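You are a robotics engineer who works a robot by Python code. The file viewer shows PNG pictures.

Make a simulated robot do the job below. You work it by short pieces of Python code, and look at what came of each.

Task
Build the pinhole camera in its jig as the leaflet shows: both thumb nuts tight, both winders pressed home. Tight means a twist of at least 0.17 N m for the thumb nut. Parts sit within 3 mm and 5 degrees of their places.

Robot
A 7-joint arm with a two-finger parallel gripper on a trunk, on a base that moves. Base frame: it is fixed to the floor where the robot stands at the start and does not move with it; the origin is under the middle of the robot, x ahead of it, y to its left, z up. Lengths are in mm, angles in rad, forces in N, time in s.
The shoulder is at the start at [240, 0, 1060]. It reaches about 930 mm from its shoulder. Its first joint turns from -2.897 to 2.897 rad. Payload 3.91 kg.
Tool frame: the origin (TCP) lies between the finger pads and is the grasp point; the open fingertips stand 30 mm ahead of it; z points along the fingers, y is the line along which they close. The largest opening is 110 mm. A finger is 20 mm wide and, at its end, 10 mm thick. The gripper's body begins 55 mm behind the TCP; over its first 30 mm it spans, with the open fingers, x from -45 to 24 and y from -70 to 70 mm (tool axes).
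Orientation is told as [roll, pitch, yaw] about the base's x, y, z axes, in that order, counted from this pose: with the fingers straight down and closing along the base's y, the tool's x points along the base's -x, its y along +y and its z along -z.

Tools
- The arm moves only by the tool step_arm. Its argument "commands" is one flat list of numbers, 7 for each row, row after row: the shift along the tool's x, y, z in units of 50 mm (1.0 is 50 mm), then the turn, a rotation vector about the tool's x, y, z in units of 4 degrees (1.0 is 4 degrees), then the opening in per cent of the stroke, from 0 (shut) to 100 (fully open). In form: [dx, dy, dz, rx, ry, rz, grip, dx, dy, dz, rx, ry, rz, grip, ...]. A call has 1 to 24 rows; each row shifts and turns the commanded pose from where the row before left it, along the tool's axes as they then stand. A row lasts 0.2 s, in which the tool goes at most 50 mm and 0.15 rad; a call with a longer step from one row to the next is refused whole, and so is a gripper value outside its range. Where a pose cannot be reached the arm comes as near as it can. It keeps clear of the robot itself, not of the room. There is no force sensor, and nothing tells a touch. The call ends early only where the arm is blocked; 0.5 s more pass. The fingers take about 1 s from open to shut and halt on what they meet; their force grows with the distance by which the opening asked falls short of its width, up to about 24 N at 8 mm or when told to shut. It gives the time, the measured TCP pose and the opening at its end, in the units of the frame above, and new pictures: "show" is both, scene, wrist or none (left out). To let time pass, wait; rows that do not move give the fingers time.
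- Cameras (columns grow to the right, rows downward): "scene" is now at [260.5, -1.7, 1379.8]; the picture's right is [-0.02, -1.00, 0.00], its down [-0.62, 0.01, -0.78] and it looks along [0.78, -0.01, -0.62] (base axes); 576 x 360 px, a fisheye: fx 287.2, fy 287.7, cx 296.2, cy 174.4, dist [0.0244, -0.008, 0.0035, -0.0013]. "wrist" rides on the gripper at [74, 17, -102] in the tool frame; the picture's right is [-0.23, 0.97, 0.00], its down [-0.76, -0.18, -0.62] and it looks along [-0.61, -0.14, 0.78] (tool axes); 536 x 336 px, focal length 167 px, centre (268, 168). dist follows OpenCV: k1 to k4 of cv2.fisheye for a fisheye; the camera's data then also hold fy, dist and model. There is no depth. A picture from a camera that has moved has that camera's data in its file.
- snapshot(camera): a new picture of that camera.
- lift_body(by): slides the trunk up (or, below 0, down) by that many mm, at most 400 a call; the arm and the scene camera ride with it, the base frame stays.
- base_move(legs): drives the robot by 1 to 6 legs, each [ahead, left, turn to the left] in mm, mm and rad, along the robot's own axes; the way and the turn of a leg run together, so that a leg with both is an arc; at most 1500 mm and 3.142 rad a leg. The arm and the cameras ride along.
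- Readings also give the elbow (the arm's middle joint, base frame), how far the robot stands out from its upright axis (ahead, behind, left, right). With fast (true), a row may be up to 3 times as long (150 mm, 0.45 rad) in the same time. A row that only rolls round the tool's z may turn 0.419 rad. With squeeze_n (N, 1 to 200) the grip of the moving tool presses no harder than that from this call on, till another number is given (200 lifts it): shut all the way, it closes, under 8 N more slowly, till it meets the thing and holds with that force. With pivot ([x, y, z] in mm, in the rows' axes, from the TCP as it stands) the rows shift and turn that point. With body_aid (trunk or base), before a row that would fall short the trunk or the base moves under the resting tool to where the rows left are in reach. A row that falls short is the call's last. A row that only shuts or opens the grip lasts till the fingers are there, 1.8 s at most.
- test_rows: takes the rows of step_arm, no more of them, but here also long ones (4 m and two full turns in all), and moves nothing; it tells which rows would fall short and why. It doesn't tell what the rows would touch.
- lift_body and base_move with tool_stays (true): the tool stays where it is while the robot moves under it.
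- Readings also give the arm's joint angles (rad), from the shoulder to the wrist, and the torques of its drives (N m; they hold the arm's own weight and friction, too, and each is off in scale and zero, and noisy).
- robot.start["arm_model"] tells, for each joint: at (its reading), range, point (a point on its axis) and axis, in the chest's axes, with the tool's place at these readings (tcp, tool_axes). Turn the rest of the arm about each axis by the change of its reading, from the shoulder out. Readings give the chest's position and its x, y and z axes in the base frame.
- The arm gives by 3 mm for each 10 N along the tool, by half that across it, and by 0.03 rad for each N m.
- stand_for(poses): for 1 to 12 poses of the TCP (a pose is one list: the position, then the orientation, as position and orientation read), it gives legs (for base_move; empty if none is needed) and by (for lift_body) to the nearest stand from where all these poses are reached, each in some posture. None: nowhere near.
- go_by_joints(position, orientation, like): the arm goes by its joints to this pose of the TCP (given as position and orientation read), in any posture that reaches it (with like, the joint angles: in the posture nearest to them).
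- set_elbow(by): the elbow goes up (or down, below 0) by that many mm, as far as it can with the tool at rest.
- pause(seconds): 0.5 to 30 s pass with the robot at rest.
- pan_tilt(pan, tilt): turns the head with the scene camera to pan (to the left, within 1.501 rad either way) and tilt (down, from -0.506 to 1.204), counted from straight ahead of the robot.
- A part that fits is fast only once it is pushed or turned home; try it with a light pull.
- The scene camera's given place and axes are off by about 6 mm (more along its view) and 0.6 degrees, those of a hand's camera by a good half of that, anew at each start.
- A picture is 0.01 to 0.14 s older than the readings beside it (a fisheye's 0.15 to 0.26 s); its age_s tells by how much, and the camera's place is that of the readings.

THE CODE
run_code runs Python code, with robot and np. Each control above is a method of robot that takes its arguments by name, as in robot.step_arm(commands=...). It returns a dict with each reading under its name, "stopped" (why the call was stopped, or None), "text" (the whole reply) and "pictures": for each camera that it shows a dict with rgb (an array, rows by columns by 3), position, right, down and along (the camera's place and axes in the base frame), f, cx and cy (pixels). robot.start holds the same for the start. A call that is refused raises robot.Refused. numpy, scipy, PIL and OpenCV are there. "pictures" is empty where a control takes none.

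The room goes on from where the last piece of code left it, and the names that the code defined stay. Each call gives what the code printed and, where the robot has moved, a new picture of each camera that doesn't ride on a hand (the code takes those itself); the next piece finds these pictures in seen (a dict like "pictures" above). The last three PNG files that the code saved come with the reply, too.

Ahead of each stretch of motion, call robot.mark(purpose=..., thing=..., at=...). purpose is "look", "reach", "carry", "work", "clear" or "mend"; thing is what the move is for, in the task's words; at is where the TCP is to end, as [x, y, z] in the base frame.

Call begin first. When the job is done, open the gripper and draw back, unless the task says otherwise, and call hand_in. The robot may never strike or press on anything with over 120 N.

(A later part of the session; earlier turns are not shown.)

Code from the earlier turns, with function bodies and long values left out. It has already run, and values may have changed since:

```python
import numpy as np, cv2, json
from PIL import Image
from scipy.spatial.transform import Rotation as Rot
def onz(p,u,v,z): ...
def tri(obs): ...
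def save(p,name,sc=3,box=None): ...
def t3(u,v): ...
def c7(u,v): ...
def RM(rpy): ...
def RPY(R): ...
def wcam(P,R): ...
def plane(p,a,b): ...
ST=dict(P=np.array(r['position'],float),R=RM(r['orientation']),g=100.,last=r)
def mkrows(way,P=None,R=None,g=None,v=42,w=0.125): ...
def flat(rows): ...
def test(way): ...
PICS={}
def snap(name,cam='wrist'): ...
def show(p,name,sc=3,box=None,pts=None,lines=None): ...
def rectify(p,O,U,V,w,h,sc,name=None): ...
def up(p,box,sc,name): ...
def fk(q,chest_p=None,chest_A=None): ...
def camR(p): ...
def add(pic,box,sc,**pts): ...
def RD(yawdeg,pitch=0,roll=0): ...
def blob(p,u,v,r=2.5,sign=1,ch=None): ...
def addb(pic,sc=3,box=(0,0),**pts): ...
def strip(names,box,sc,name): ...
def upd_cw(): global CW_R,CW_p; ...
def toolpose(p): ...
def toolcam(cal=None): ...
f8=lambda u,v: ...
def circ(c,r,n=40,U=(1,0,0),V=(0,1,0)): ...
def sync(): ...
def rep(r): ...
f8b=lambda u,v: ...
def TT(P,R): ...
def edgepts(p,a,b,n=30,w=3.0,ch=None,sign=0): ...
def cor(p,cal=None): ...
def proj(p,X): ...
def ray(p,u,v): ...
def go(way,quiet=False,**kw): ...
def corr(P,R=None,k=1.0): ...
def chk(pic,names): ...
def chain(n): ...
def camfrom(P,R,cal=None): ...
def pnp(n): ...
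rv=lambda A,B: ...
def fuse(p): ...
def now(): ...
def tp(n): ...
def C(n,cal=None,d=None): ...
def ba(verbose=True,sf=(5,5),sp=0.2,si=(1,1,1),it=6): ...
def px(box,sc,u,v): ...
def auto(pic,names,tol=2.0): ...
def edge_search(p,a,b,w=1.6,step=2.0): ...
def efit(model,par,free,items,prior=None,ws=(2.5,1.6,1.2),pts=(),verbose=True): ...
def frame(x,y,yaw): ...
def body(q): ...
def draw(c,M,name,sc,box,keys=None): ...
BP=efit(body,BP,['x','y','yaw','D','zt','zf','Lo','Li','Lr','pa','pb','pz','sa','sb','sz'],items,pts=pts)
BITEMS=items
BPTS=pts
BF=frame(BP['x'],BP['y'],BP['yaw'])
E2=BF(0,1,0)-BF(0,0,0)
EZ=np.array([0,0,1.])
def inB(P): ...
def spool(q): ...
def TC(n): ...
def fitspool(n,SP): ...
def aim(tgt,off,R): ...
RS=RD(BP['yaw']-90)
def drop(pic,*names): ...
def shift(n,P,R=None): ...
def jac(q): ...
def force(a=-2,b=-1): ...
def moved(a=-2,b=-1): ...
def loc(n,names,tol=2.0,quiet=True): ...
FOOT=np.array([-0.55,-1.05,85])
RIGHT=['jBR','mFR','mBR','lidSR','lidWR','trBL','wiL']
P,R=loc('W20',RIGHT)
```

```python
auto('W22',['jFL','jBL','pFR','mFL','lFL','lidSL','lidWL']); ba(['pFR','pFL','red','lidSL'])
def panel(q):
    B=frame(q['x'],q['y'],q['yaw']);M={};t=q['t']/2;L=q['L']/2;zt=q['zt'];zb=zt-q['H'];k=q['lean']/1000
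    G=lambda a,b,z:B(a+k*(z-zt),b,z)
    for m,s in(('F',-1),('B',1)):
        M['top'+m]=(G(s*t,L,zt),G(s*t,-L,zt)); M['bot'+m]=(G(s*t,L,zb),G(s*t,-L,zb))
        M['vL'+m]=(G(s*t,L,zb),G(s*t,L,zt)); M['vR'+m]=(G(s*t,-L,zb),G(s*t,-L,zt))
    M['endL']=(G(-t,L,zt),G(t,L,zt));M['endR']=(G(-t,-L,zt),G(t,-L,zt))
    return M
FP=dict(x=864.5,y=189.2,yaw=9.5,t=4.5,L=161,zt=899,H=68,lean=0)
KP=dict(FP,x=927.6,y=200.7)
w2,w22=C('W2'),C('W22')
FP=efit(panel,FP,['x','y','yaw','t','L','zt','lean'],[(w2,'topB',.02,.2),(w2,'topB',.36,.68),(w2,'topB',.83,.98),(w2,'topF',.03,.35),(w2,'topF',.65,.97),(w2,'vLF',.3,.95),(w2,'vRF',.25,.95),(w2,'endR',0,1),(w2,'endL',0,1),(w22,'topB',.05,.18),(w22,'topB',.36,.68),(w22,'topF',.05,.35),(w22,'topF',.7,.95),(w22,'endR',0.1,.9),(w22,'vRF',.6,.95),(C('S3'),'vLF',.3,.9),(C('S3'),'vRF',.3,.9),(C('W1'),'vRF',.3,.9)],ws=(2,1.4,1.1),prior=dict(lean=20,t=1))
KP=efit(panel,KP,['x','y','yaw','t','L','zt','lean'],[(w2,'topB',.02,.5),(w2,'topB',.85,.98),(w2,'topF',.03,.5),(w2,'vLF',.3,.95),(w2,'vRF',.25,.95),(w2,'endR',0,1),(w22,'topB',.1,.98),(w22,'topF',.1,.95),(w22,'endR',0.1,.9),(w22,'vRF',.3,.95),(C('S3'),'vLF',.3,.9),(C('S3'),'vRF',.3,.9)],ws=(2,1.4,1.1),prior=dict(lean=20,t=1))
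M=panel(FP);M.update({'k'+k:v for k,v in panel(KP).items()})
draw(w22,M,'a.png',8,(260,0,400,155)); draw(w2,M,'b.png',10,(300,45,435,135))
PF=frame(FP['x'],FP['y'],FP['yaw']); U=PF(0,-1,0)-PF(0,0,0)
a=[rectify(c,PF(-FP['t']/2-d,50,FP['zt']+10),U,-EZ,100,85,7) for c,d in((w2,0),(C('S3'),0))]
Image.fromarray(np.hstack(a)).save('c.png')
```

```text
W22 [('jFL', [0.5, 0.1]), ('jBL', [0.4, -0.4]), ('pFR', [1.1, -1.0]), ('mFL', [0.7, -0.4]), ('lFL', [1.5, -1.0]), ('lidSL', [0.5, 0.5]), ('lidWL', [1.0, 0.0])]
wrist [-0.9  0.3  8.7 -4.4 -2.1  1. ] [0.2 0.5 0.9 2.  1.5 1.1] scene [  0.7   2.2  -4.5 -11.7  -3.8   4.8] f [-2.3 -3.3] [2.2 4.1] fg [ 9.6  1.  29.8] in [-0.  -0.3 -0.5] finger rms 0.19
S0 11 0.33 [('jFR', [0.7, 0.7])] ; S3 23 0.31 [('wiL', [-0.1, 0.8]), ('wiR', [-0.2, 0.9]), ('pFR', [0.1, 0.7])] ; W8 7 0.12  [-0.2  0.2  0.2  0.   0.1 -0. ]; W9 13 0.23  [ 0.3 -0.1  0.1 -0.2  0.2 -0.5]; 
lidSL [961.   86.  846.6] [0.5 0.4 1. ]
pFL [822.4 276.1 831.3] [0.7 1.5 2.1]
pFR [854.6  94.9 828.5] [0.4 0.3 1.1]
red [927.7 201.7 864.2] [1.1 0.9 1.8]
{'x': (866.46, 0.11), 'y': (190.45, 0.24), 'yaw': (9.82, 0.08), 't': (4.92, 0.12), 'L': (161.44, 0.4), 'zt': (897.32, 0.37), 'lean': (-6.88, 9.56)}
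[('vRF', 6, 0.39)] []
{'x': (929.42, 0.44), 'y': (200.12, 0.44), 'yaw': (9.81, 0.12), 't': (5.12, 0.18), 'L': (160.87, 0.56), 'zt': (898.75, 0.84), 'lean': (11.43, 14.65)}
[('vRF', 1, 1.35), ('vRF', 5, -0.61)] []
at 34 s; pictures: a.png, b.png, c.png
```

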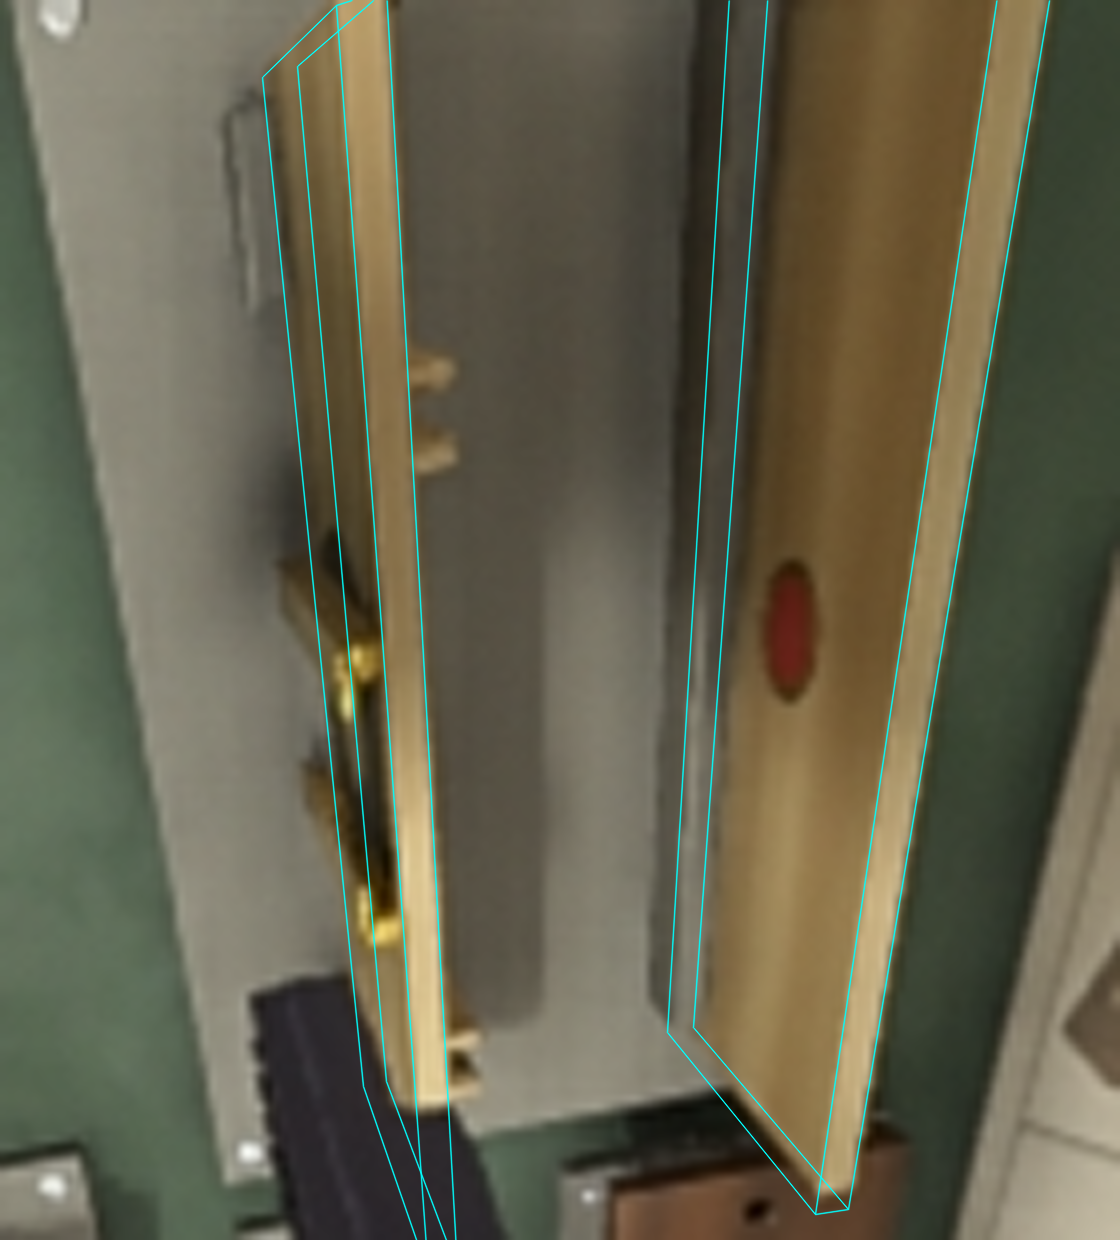

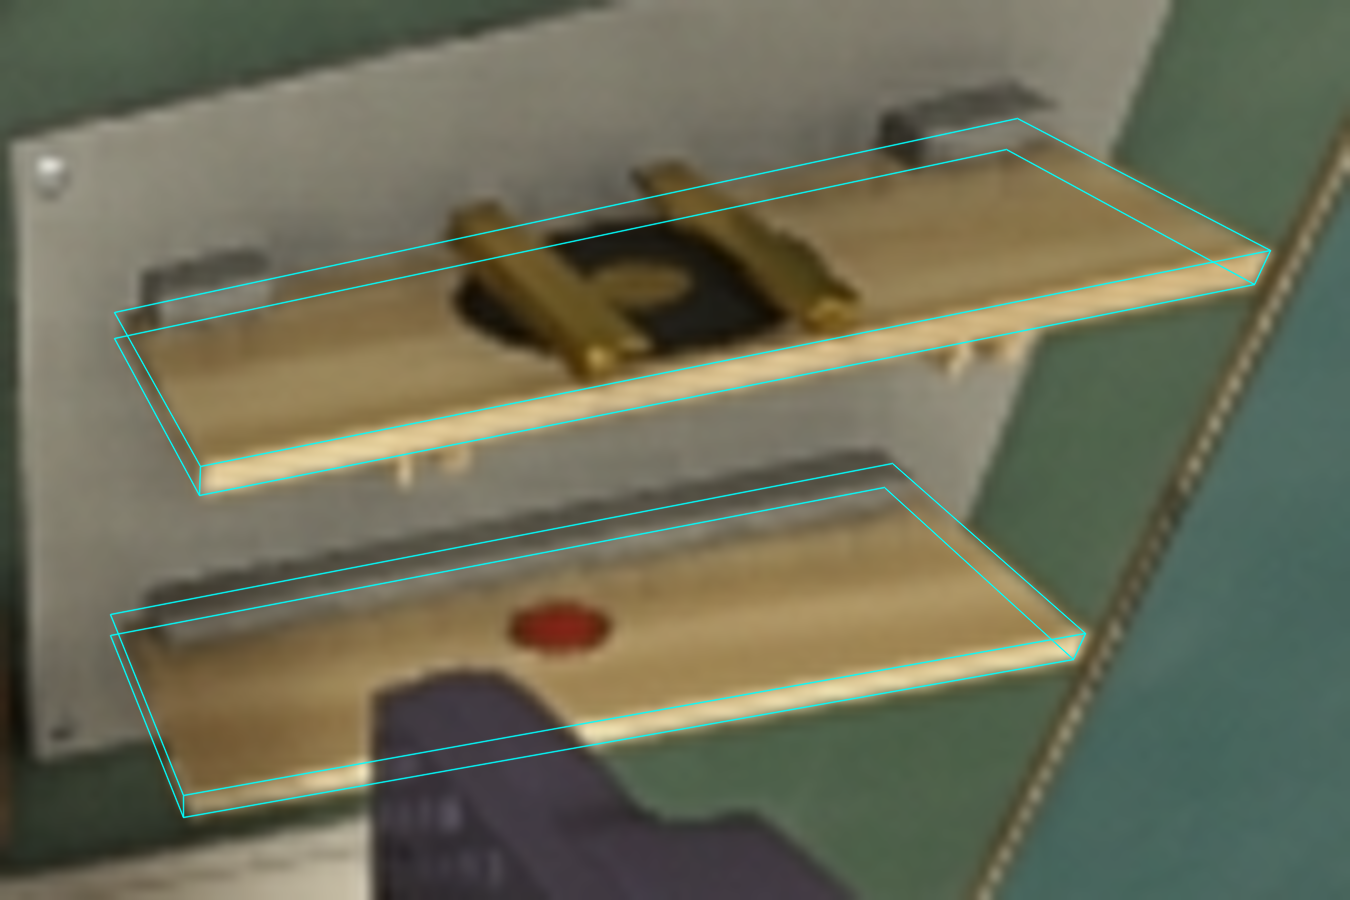

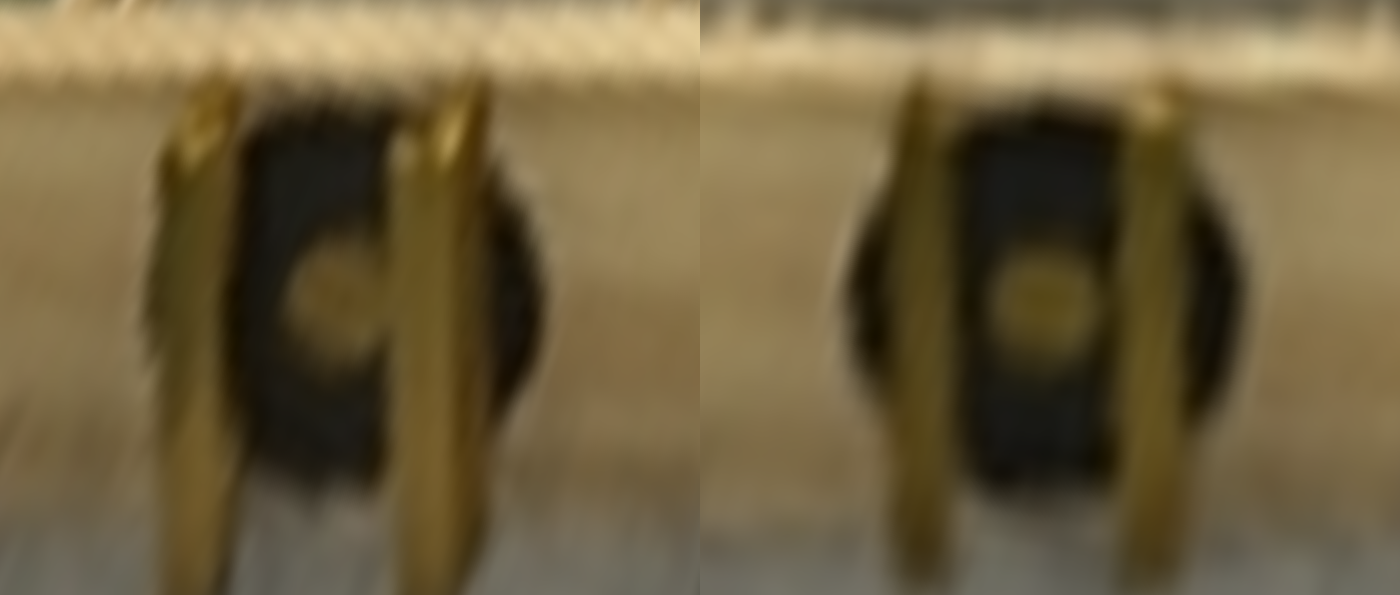

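```python
RP=RD(FP['yaw']-90)
def errfree(): return np.array([0.3,0.3,0.2])
tg=PF(0,0,FP['zt']+40)
go([dict(P=tg+[-8,-1,14],R=RP@tp('W22')[1].T@ST['R'],g=25,v=30),dict(P=tg-[0.8,0.3,0],v=9)]); snap('W23')
auto('W23',['jBL','lidSL','lidWL']); P,R=tp('W23'); print(P-tg,rv(R,RP))
draw(C('W23'),M,'a.png',7,(200,0,420,200))
```

```text
t 35.1 pos [865.9 189.2 937.7] err [ 0.2 -1.   0.4] rot err [ 2.2  1.9 -2.1] gap 27.3 
   q [0.588, 1.808, -1.504, 1.977, -1.325, 1.532, -0.34] tau [-0.33, 15.07, 8.51, -1.94, -0.13, -0.05, 0.07]
W23 [('jBL', [1.8, -0.7]), ('lidSL', [-0.8, 0.2]), ('lidWL', [-1.1, -0.8])]
[-0.6 -1.3  0.4] [ 5.6  1.7 -4.6]
at 35 s; pictures: scene, a.png
```

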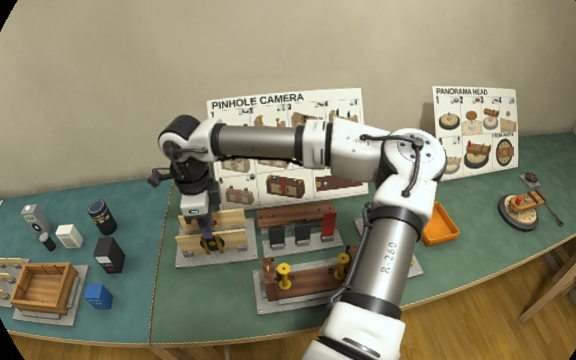

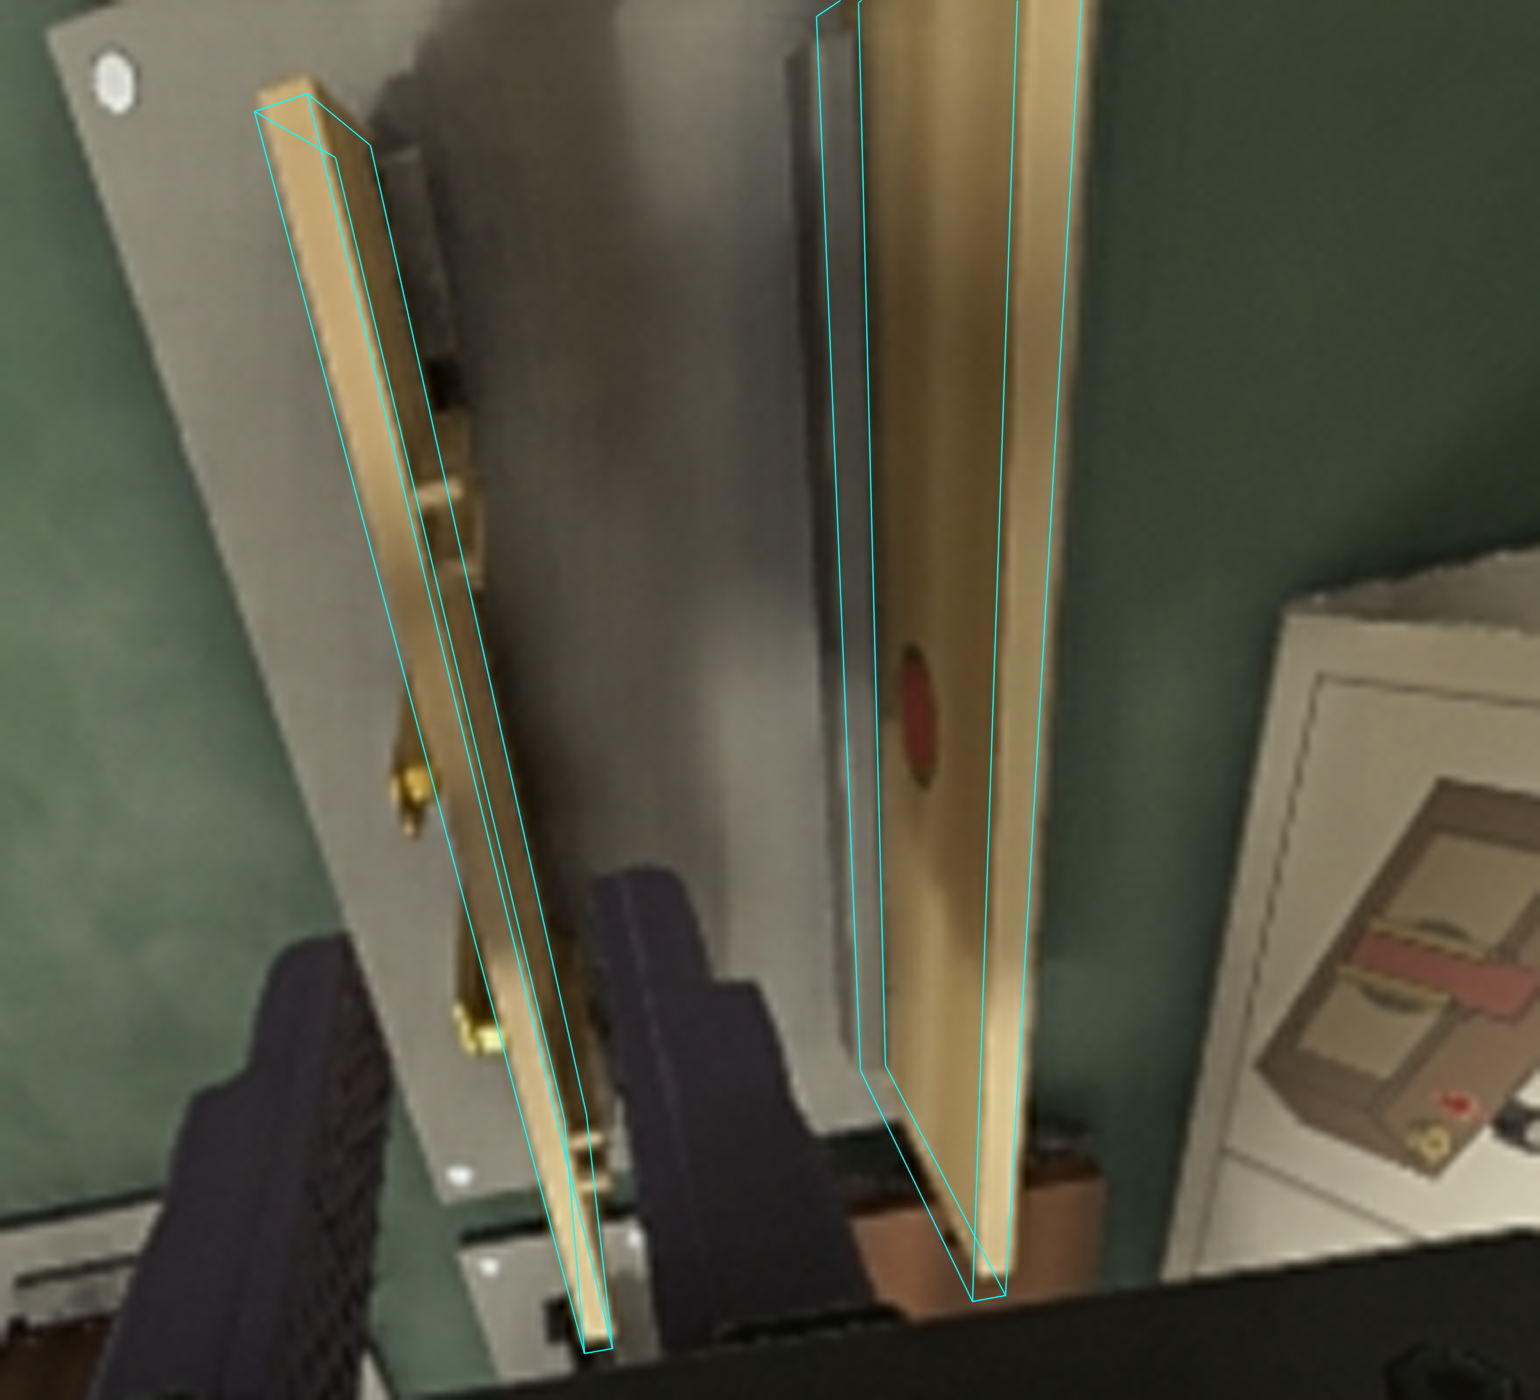

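```python
drop('W23','jBL','lidSL','lidWL'); drop('W22','lFL')
addb('W23',7,(200,0),pFL=(114,82,5,1),pFR=(459,1175,2.3,1),mFL=(490,1266,2,1)); ba(['pFL','pFR'])
w2,w22,w23=C('W2'),C('W22'),C('W23')
FP.update(y=FP['y']+2,L=160,t=5)
FIT=[(w2,'topB',.02,.2),(w2,'topB',.36,.68),(w2,'topB',.83,.98),(w2,'topF',.03,.35),(w2,'topF',.65,.97),(w2,'vLF',.3,.95),(w2,'vRF',.25,.95),(w22,'topB',.05,.18),(w22,'topB',.36,.68),(w22,'topF',.05,.35),(w22,'topF',.7,.95),
 (w23,'topF',.02,.35),(w23,'topF',.7,.95),(w23,'topB',.02,.2),(w23,'topB',.4,.7),(w23,'endL',.15,.85),(w23,'endR',.2,.8),(w23,'vLB',.3,.9),(w23,'botB',.35,.6)]
FP=efit(panel,FP,['x','y','yaw','t','L','zt','lean'],FIT,ws=(2.5,1.4,1.1),prior=dict(lean=20,t=1))
KP.update(y=KP['y']+2,L=160,t=5)
KP=efit(panel,KP,['x','y','yaw','t','L','zt','lean'],[(w2,'topB',.02,.5),(w2,'topB',.85,.98),(w2,'topF',.03,.5),(w2,'vLF',.3,.95),(w2,'vRF',.25,.95),(w22,'topB',.1,.98),(w22,'topF',.1,.95),(w22,'endR',0.2,.8),(w22,'vRF',.3,.95),(w23,'topB',.05,.98),(w23,'topF',.05,.95),(w23,'endR',0.2,.8),(w23,'vRF',.3,.95)],ws=(2.5,1.4,1.1),prior=dict(lean=20,t=1))
M=panel(FP);M.update({'k'+k:v for k,v in panel(KP).items()})
PF=frame(FP['x'],FP['y'],FP['yaw']); U=PF(0,-1,0)-PF(0,0,0); V=PF(-1,0,0)-PF(0,0,0)
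def grid(im,sc,step=10):
    im=im.copy()
    for x in range(0,im.shape[1],int(step*sc)): im[:12,x]=(0,255,255); im[12::6,x]=(0,255,255)
    for y in range(0,im.shape[0],int(step*sc)): im[y,:12]=(0,255,255); im[y,12::6]=(0,255,255)
    return im
Image.fromarray(np.vstack([grid(rectify(c,PF(20,60,FP['zt']-d),U,V,120,40,13),13) for c,d in((w23,0),(w22,0))])).save('c.png')
draw(w23,M,'a.png',7,(200,0,420,200))
```

```text
wrist [-1.   0.4  8.7 -4.5 -2.6  0.9] [0.2 0.5 0.9 2.  1.3 1.1] scene [  0.9   2.1  -4.5 -12.1  -4.3   4.6] f [-2.7 -4. ] [2.1 4.1] fg [ 9.6  1.  29.8] in [-0.1 -0.3 -0.3] finger rms 0.19
S0 11 0.32 [('jFR', [0.7, 0.7])] ; S3 23 0.31 [('wiL', [-0.1, 0.8]), ('wiR', [-0.2, 0.9])] ; W8 7 0.13  [-0.2  0.2  0.2  0.   0.1 -0. ]; W9 13 0.24  [ 0.2 -0.   0.1 -0.3  0.2 -0.6]; 
pFL [823.2 278.3 828.3] [0.4 0.5 1.1]
pFR [854.6  94.9 828.3] [0.3 0.3 0.9]
{'x': (866.8, 0.06), 'y': (191.29, 0.13), 'yaw': (9.85, 0.05), 't': (4.9, 0.08), 'L': (161.56, 0.28), 'zt': (895.93, 0.19), 'lean': (-1.97, 2.44)}
[] []
{'x': (931.5, 0.17), 'y': (202.01, 0.22), 'yaw': (9.91, 0.08), 't': (5.32, 0.12), 'L': (162.38, 0.57), 'zt': (894.73, 0.33), 'lean': (5.81, 7.16)}
[('topB', 22, -0.36), ('topB', 72, 0.34)] []
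at 35 s; pictures: c.png, a.png
```

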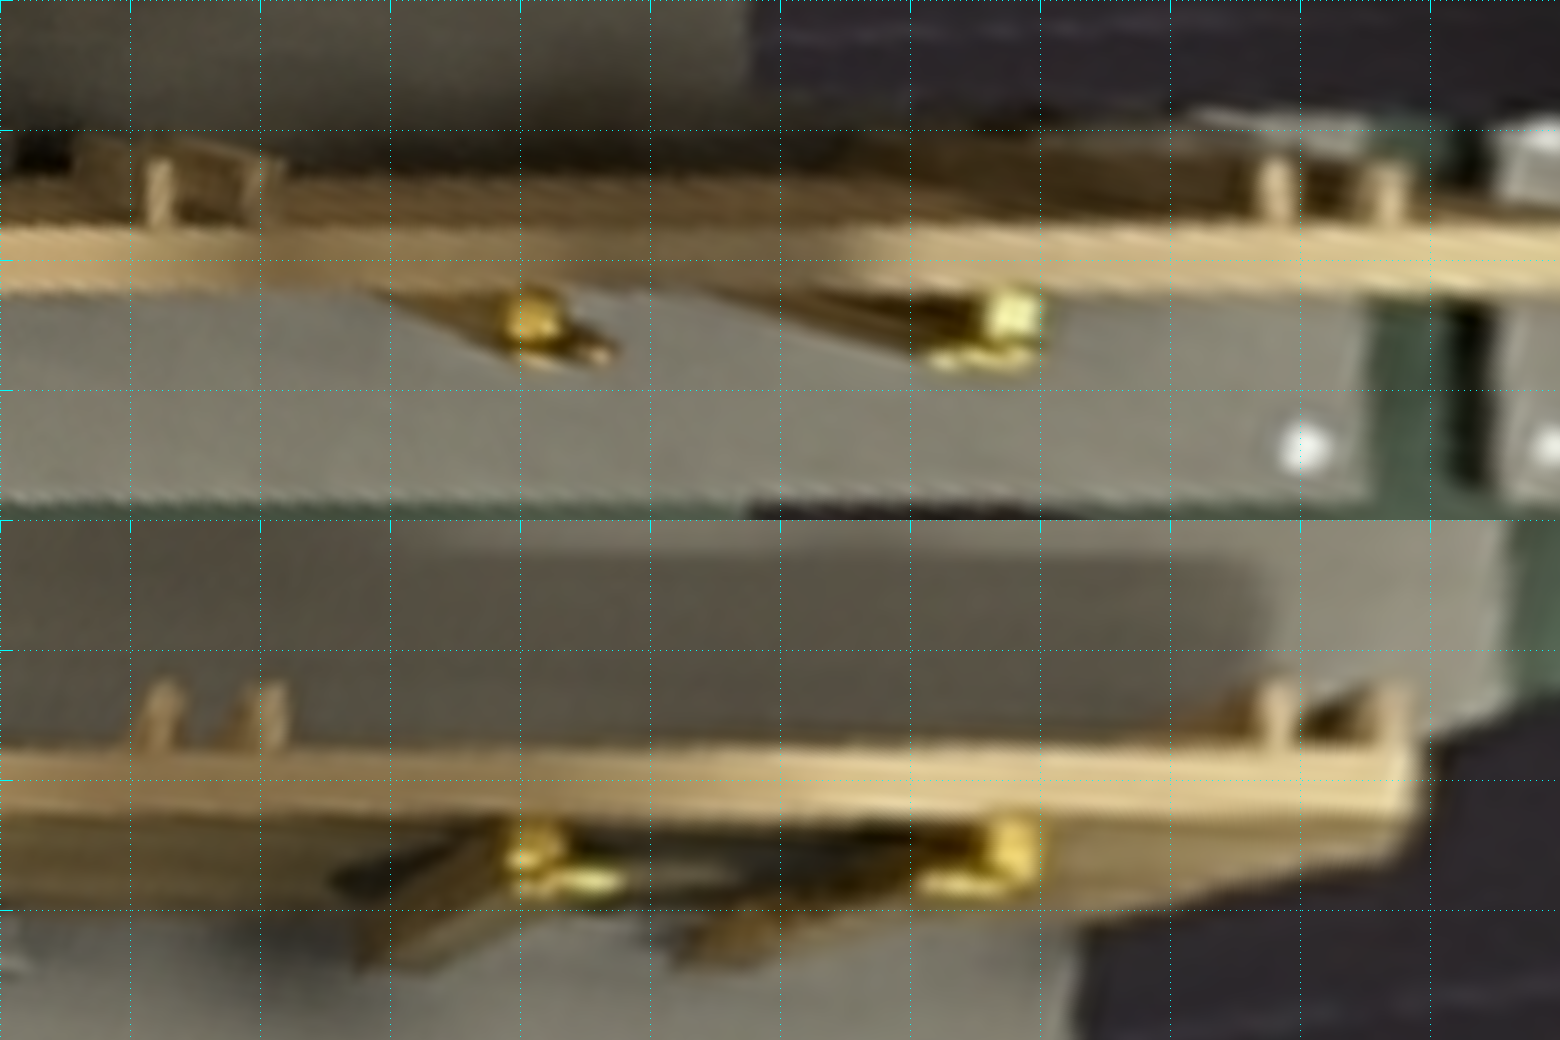

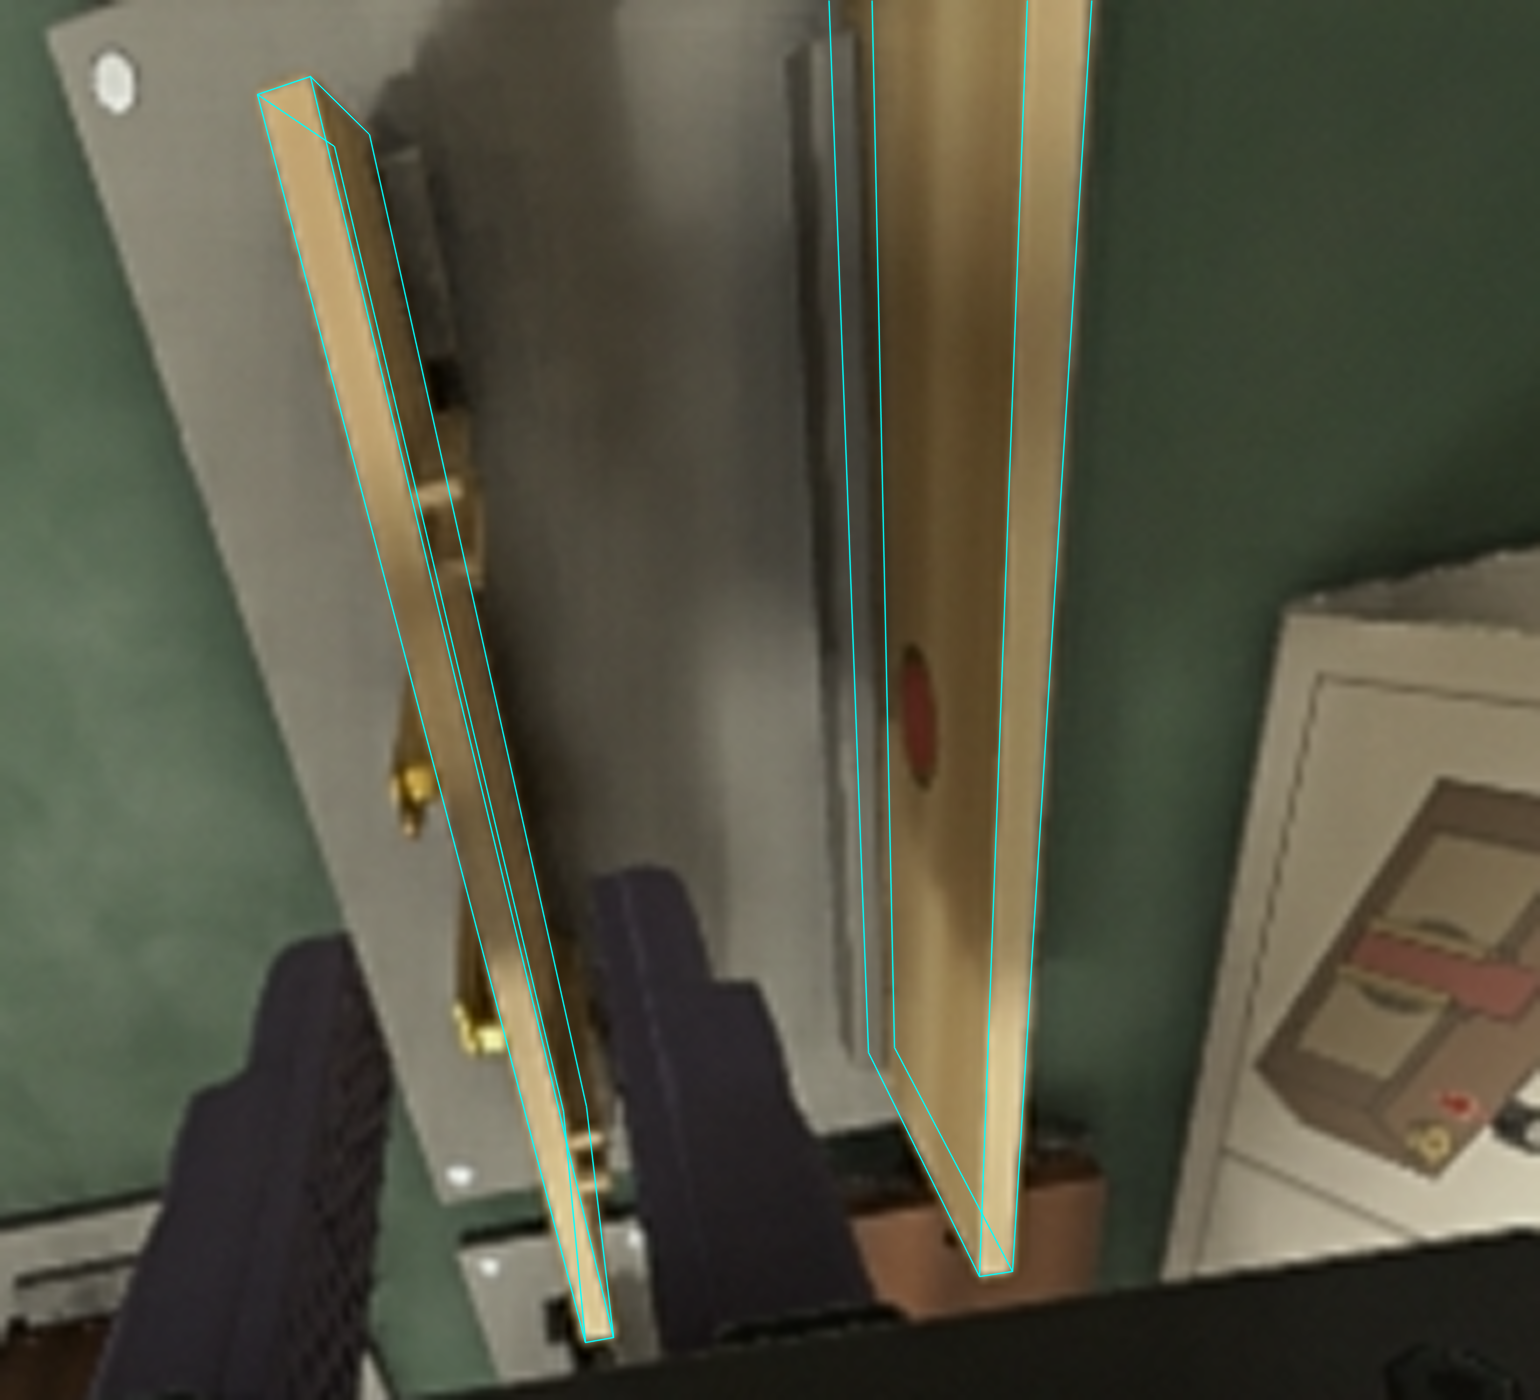

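```python
RP=RD(FP['yaw']-90); tg=PF(0,0.3,FP['zt']+5)
go([dict(shift('W23',tg+[0,0,22],RP),n=1),dict(shift('W23',tg,RP),v=8)]); snap('W24')
def inF(F,P): d=np.array(P)-F(0,0,0); return np.array([d@(F(1,0,0)-F(0,0,0)),d@(F(0,1,0)-F(0,0,0)),d[2]])
P,R=loc('W24',['pFL','pFR','mFL']); print(inF(PF,P),rv(R,RP))
q=efit(panel,FP,['x','y','yaw'],[(C('W24'),*k) for k in(('topF',.02,.35),('topB',.02,.2),('endL',.15,.85),('vLB',.3,.9),('topF',.65,.8))],ws=(1.5,1.1),prior=dict(x=1,y=1,yaw=.2))
print(inF(frame(q['x'],q['y'],q['yaw']),P))
draw(C('W24'),panel(FP),'a.png',7,(180,0,400,200))
```

```text
t 36.2 pos [864.7 192.1 899.8] err [-1.8 -0.8 -0.6] rot err [-2.2  4.3  1.2] gap 27.3 
   q [0.567, 1.768, -1.58, 1.991, -1.391, 1.487, -0.326] tau [-0.04, 14.71, 8.58, -1.82, -0.15, -0.04, 0.01]
W24 loc 3 rms 0.66 [ 0.2  0.4  0.3 -0.1 -0.1 -0.2] [('mFL', [0.1, 1.6])]
[ -1.7   1.5 900.2] [-4.4  2.3  3. ]
{'x': (866.68, 0.08), 'y': (191.17, 0.05), 'yaw': (9.73, 0.08)}
[] []
[ -1.5   1.6 900.2]
at 36 s; pictures: scene, a.png
```

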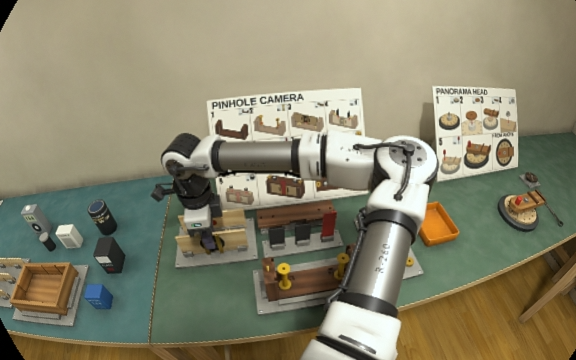

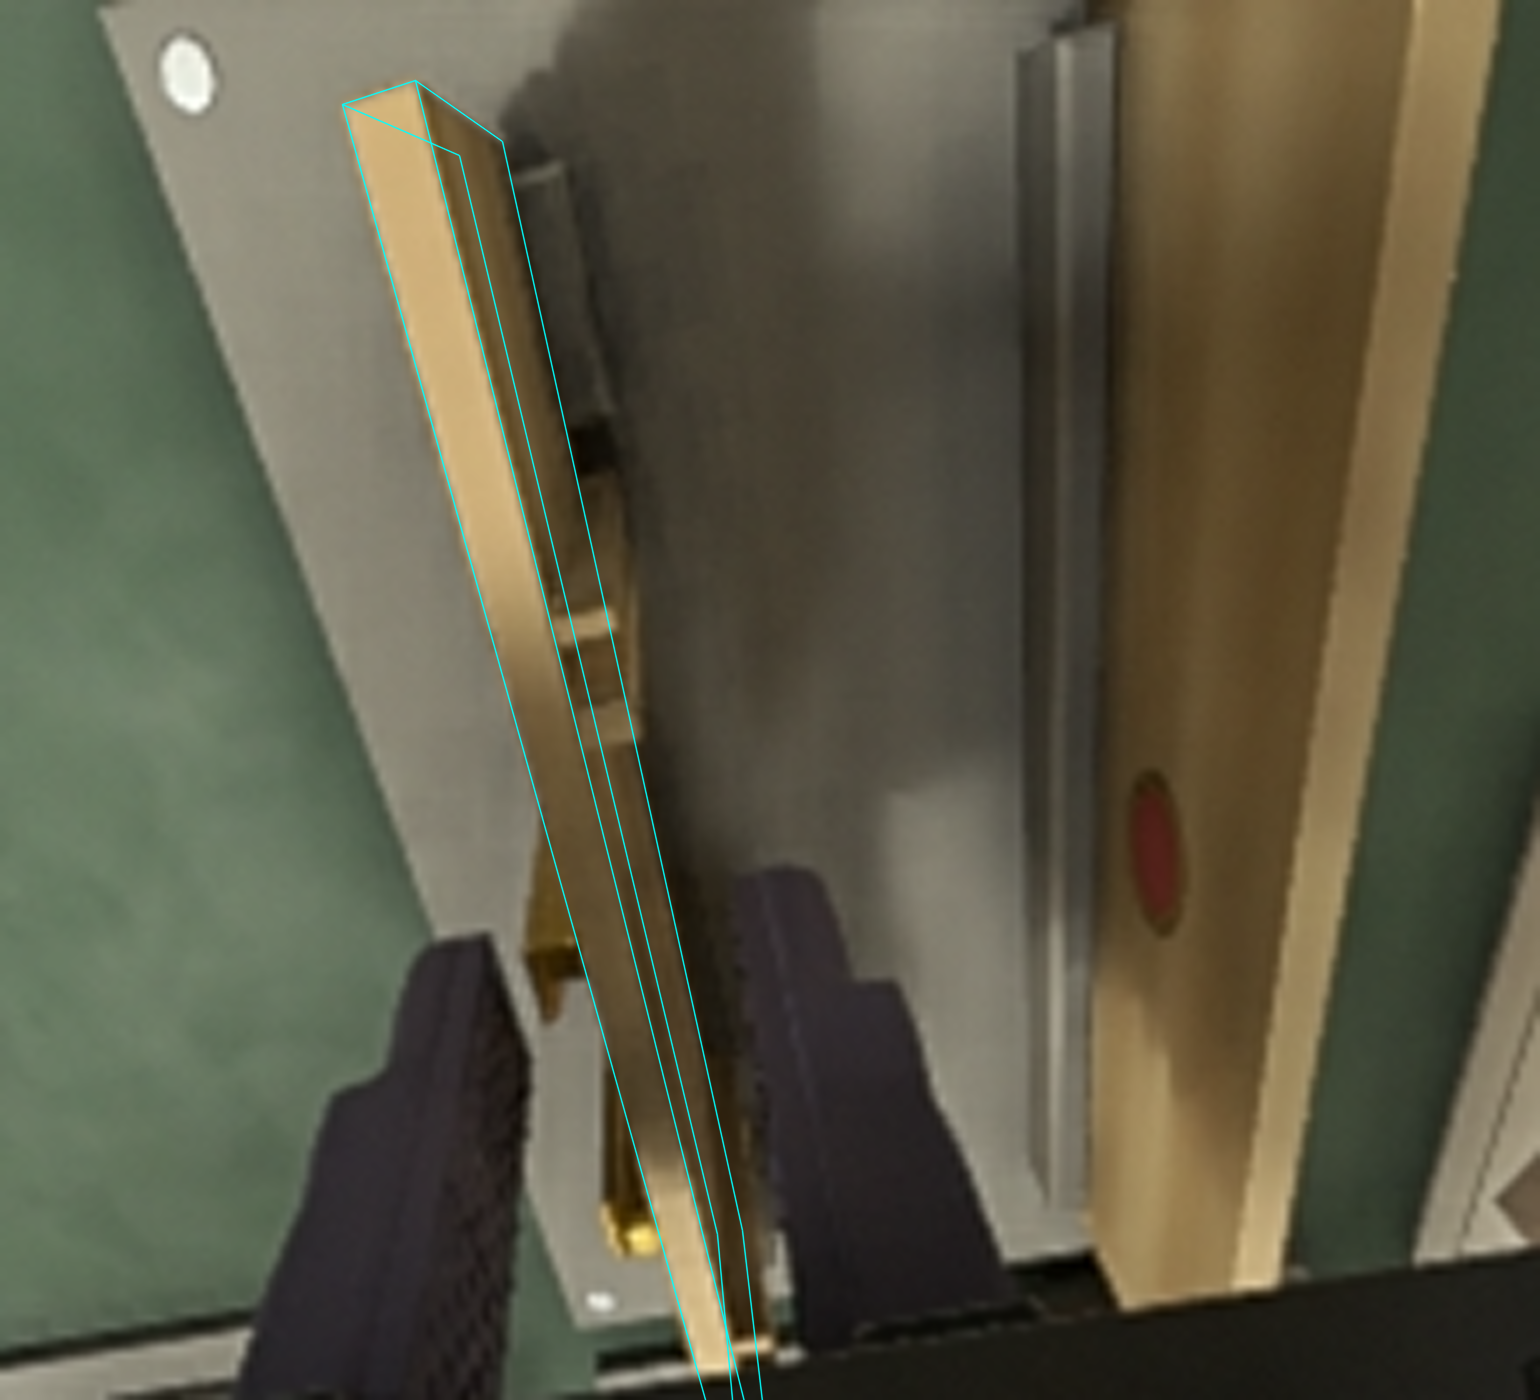

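```python
go([dict(shift('W24',tg+[0,0,-0.5]),R=Rot.from_rotvec(-0.5*rv(tp('W24')[1],RP)/1000).as_matrix()@ST['R'],n=1)]); snap('W25')
P,R=loc('W25',['pFL','pFR']); print(inF(PF,P),rv(R,RP))
q=efit(panel,FP,['x','y','yaw'],[(C('W25'),*k) for k in(('topF',.02,.35),('topB',.02,.2),('endL',.15,.85),('vLB',.3,.9),('topF',.65,.8))],ws=(1.5,1.1),prior=dict(x=1,y=1,yaw=.2))
print(inF(frame(q['x'],q['y'],q['yaw']),P))
```

```text
t 37.3 pos [865.9 190.9 900.6] err [-2.4 -1.  -0.1] rot err [-4.3  5.4  3.6] gap 27.3 
   q [0.571, 1.77, -1.578, 1.99, -1.389, 1.489, -0.332] tau [-0.36, 15.23, 8.63, -1.3, -0.15, -0.13, 0.06]
W25 loc 2 rms 0.06 [ 0.2  0.3  0.2 -0.  -0.  -0.2] []
[ -0.7  -0.  900.8] [-4.2  2.4  3.9]
{'x': (866.8, 0.08), 'y': (191.17, 0.06), 'yaw': (9.84, 0.07)}
[] []
[ -0.7   0.1 900.8]
at 37 s; pictures: scene
```

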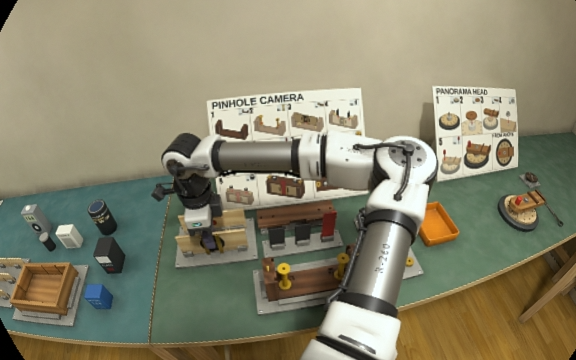

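```python
go([dict(g=0,n=1)],squeeze_n=200); moved(); snap('W26')
P,R=loc('W26',['pFL','pFR']); print(inF(PF,P),rv(R,RP))
draw(C('W26'),panel(FP),'a.png',7,(180,0,400,200))
```

```text
t 38.3 pos [865.9 191.1 900.7] err [-2.5 -0.8 -0. ] rot err [-3.9 -4.   3.3] gap 4.4 
   q [0.572, 1.772, -1.578, 1.997, -1.398, 1.485, -0.325] tau [-0.47, 14.91, 8.24, -1.19, -0.02, 0.08, 0.05]
   asked [0. 0. 0.] went [-0.1  0.3  0. ] [-0.   0.3  0.1] force [-0.2 -0.  -0.6] [-0.16, 0.12, 0.01]
W26 loc 1 rms 0.03 [ 0.2  0.2 -0.   0.  -0.1 -0.1] []
[ -0.7   0.2 900.6] [-3.7 -7.1  3.6]
at 38 s; pictures: scene, a.png
```

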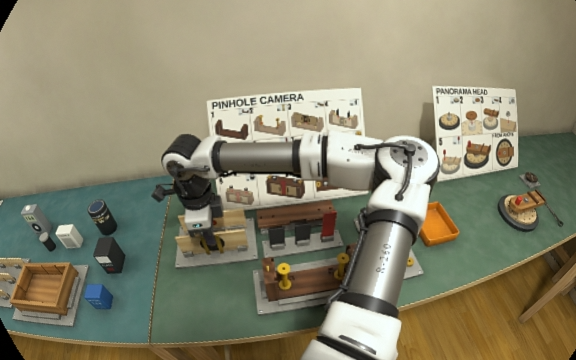

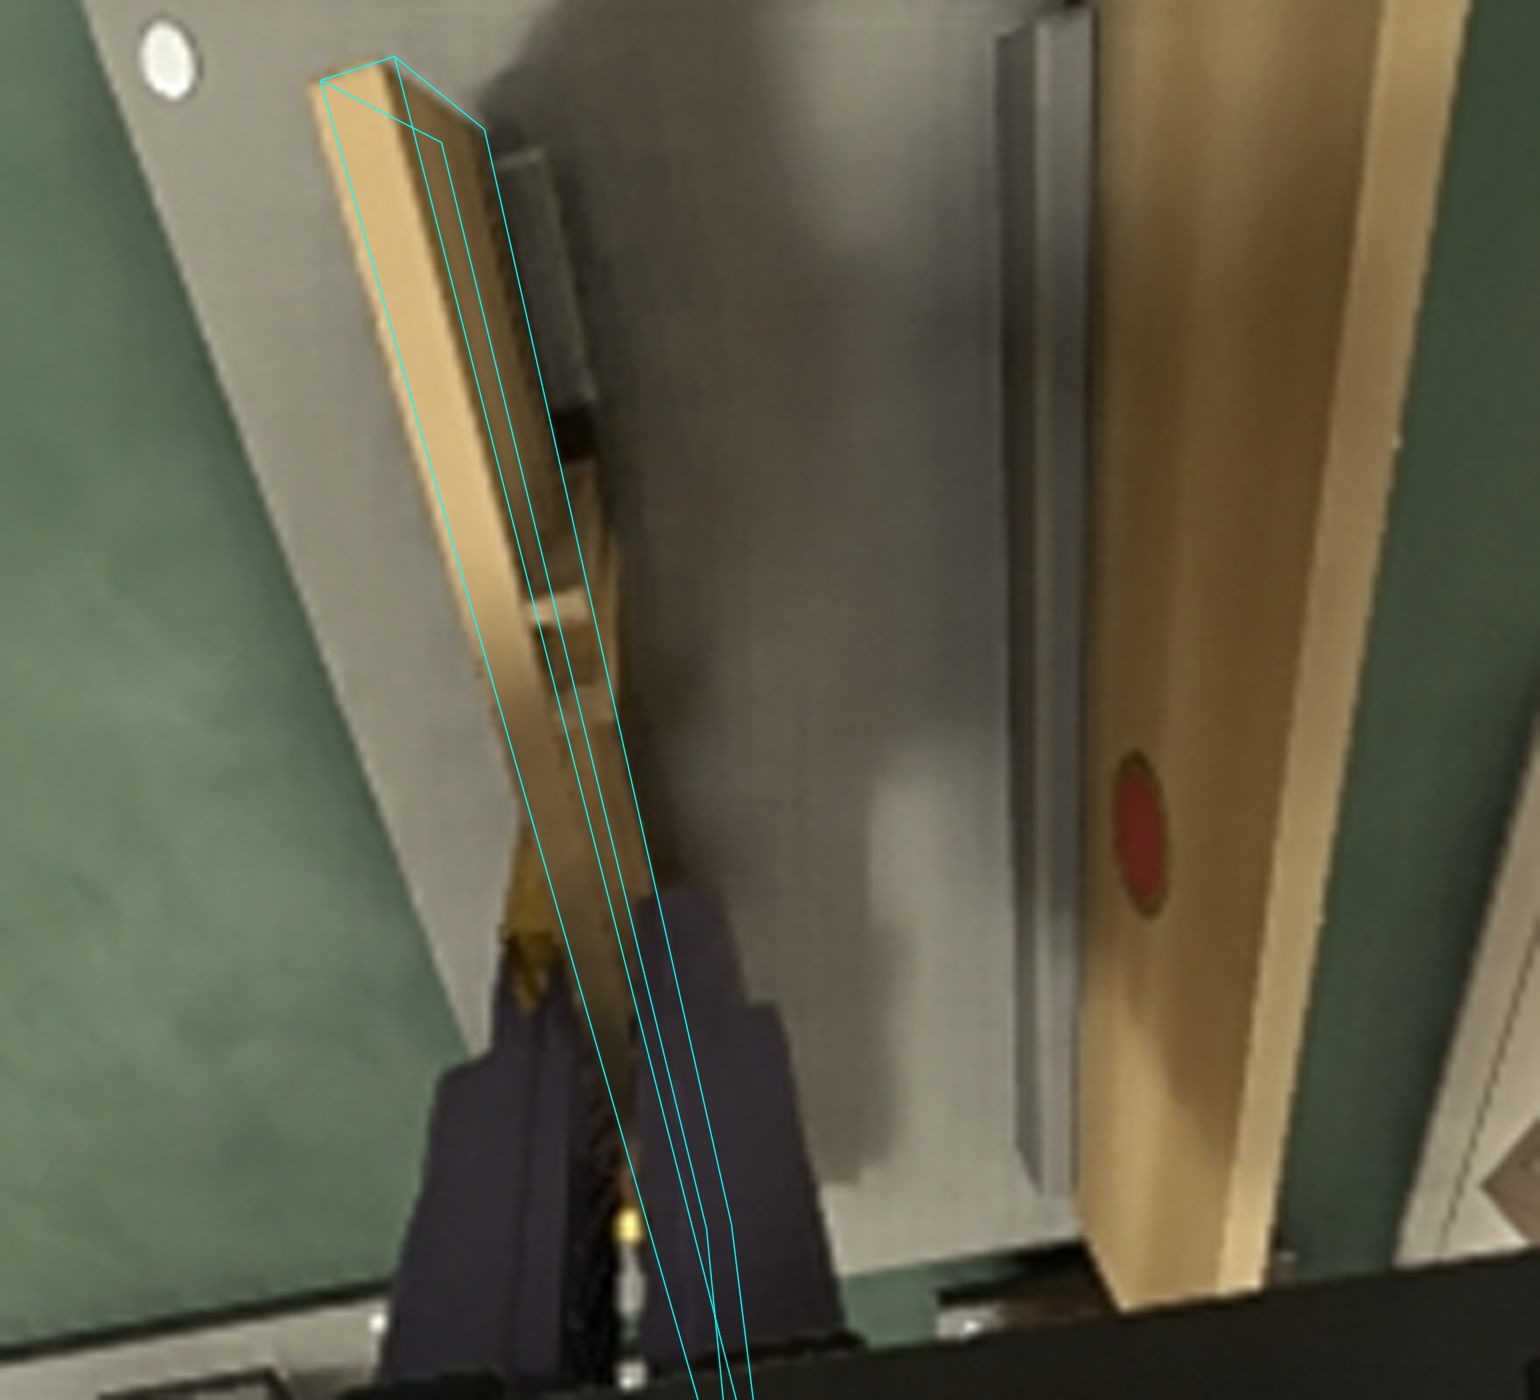

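```python
LEFT=['jFL','jBL','lidSL','lidWL','lidWR','mFL','pFR','jFR']
loc('W14',['jFL','jBL','jFR','mFR']); loc('W21',['mFR','nutL','nutR','trFR','trBL'])
it2=[(C(n),s,a,b) for n in('W10','W11','W14') for s,a,b in(('Louter',.1,.9),('LFtop',.1,.9),('LBtop',.1,.9),('LFvo',.2,.9),('LBvo',.2,.9))]
nm={id(PICS[k]['rgb']):k for k in PICS}
items=[(C(nm[id(c['rgb'])]),s,a,b) for c,s,a,b in BITEMS if s not in('Linner','Rrib','floorF')]+it2+[(C('W21'),'Router',.2,.8),(C('W19'),'Router',.2,.7),(C('W21'),'Rribfloor',.8,.95)]
pts=[(C(nm[id(c['rgb'])]),a,b,s) for c,a,b,s in BPTS]
BP=efit(body,BP,['x','y','yaw','D','zt','zf','Lo','Li','Lr','pa','pb','pz','sa','sb','sz'],items,pts=pts,ws=(1.5,1.2),prior=dict(zf=.7)); BITEMS=items
BF=frame(BP['x'],BP['y'],BP['yaw']); E1=BF(1,0,0)-BF(0,0,0); E2=BF(0,1,0)-BF(0,0,0)
def gam(im,g=.6): return (255*(im/255.)**g).astype(np.uint8)
rows=[grid(gam(rectify(C(n),BF(-40,92,BP['zt']),E1,-E2,80,24,20),.8),20,5) for n in('W14','W10')]+[grid(gam(rectify(C(n),BF(-40,-68,BP['zt']),E1,-E2,80,24,20),.8),20,5) for n in('W5',)]
Image.fromarray(np.vstack(rows)).save('a.png')
rows=[grid(gam(rectify(C(n),BF(-40,s*76.1,915),E1,-EZ,80,85,9),.5),9,5) for n,s in(('W2',-1),('W4',-1),('W21',-1),('W8',-1))]
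Image.fromarray(np.vstack([np.hstack(rows[:2]),np.hstack(rows[2:])])).save('b.png')
```

```text
W14 loc 4 rms 0.26 [-0.3  0.  -0.1  0.1  0.2  0.1] []
W21 loc 5 rms 0.17 [ 0.2  0.3  0.   0.2 -0.   0. ] []
{'x': (784.34, 0.04), 'y': (-35.95, 0.03), 'yaw': (9.85, 0.02), 'D': (29.31, 0.03), 'zt': (906.06, 0.08), 'zf': (838.92, 0.36), 'Lo': (99.8, 0.03), 'Li': (81.33, 0.06), 'Lr': (76.17, 0.07), 'pa': (-0.18, 0.24), 'pb': (59.93, 0.19), 'pz': (845.11, 0.49), 'sa': (-0.43, 0.29), 'sb': (89.78, 0.24), 'sz': (919.24, 0.69)}
[('LBtop', 7, 0.48), ('RFtop', 10, 0.35), ('Router', 16, 0.33), ('RBtop', 20, -0.3), ('LBtop', 6, 0.43), ('LBtop', 10, -0.32), ('LFtop', 10, 0.31)] [('Rstud', [-0.4, 0.6])]
at 38 s; pictures: a.png, b.png
```

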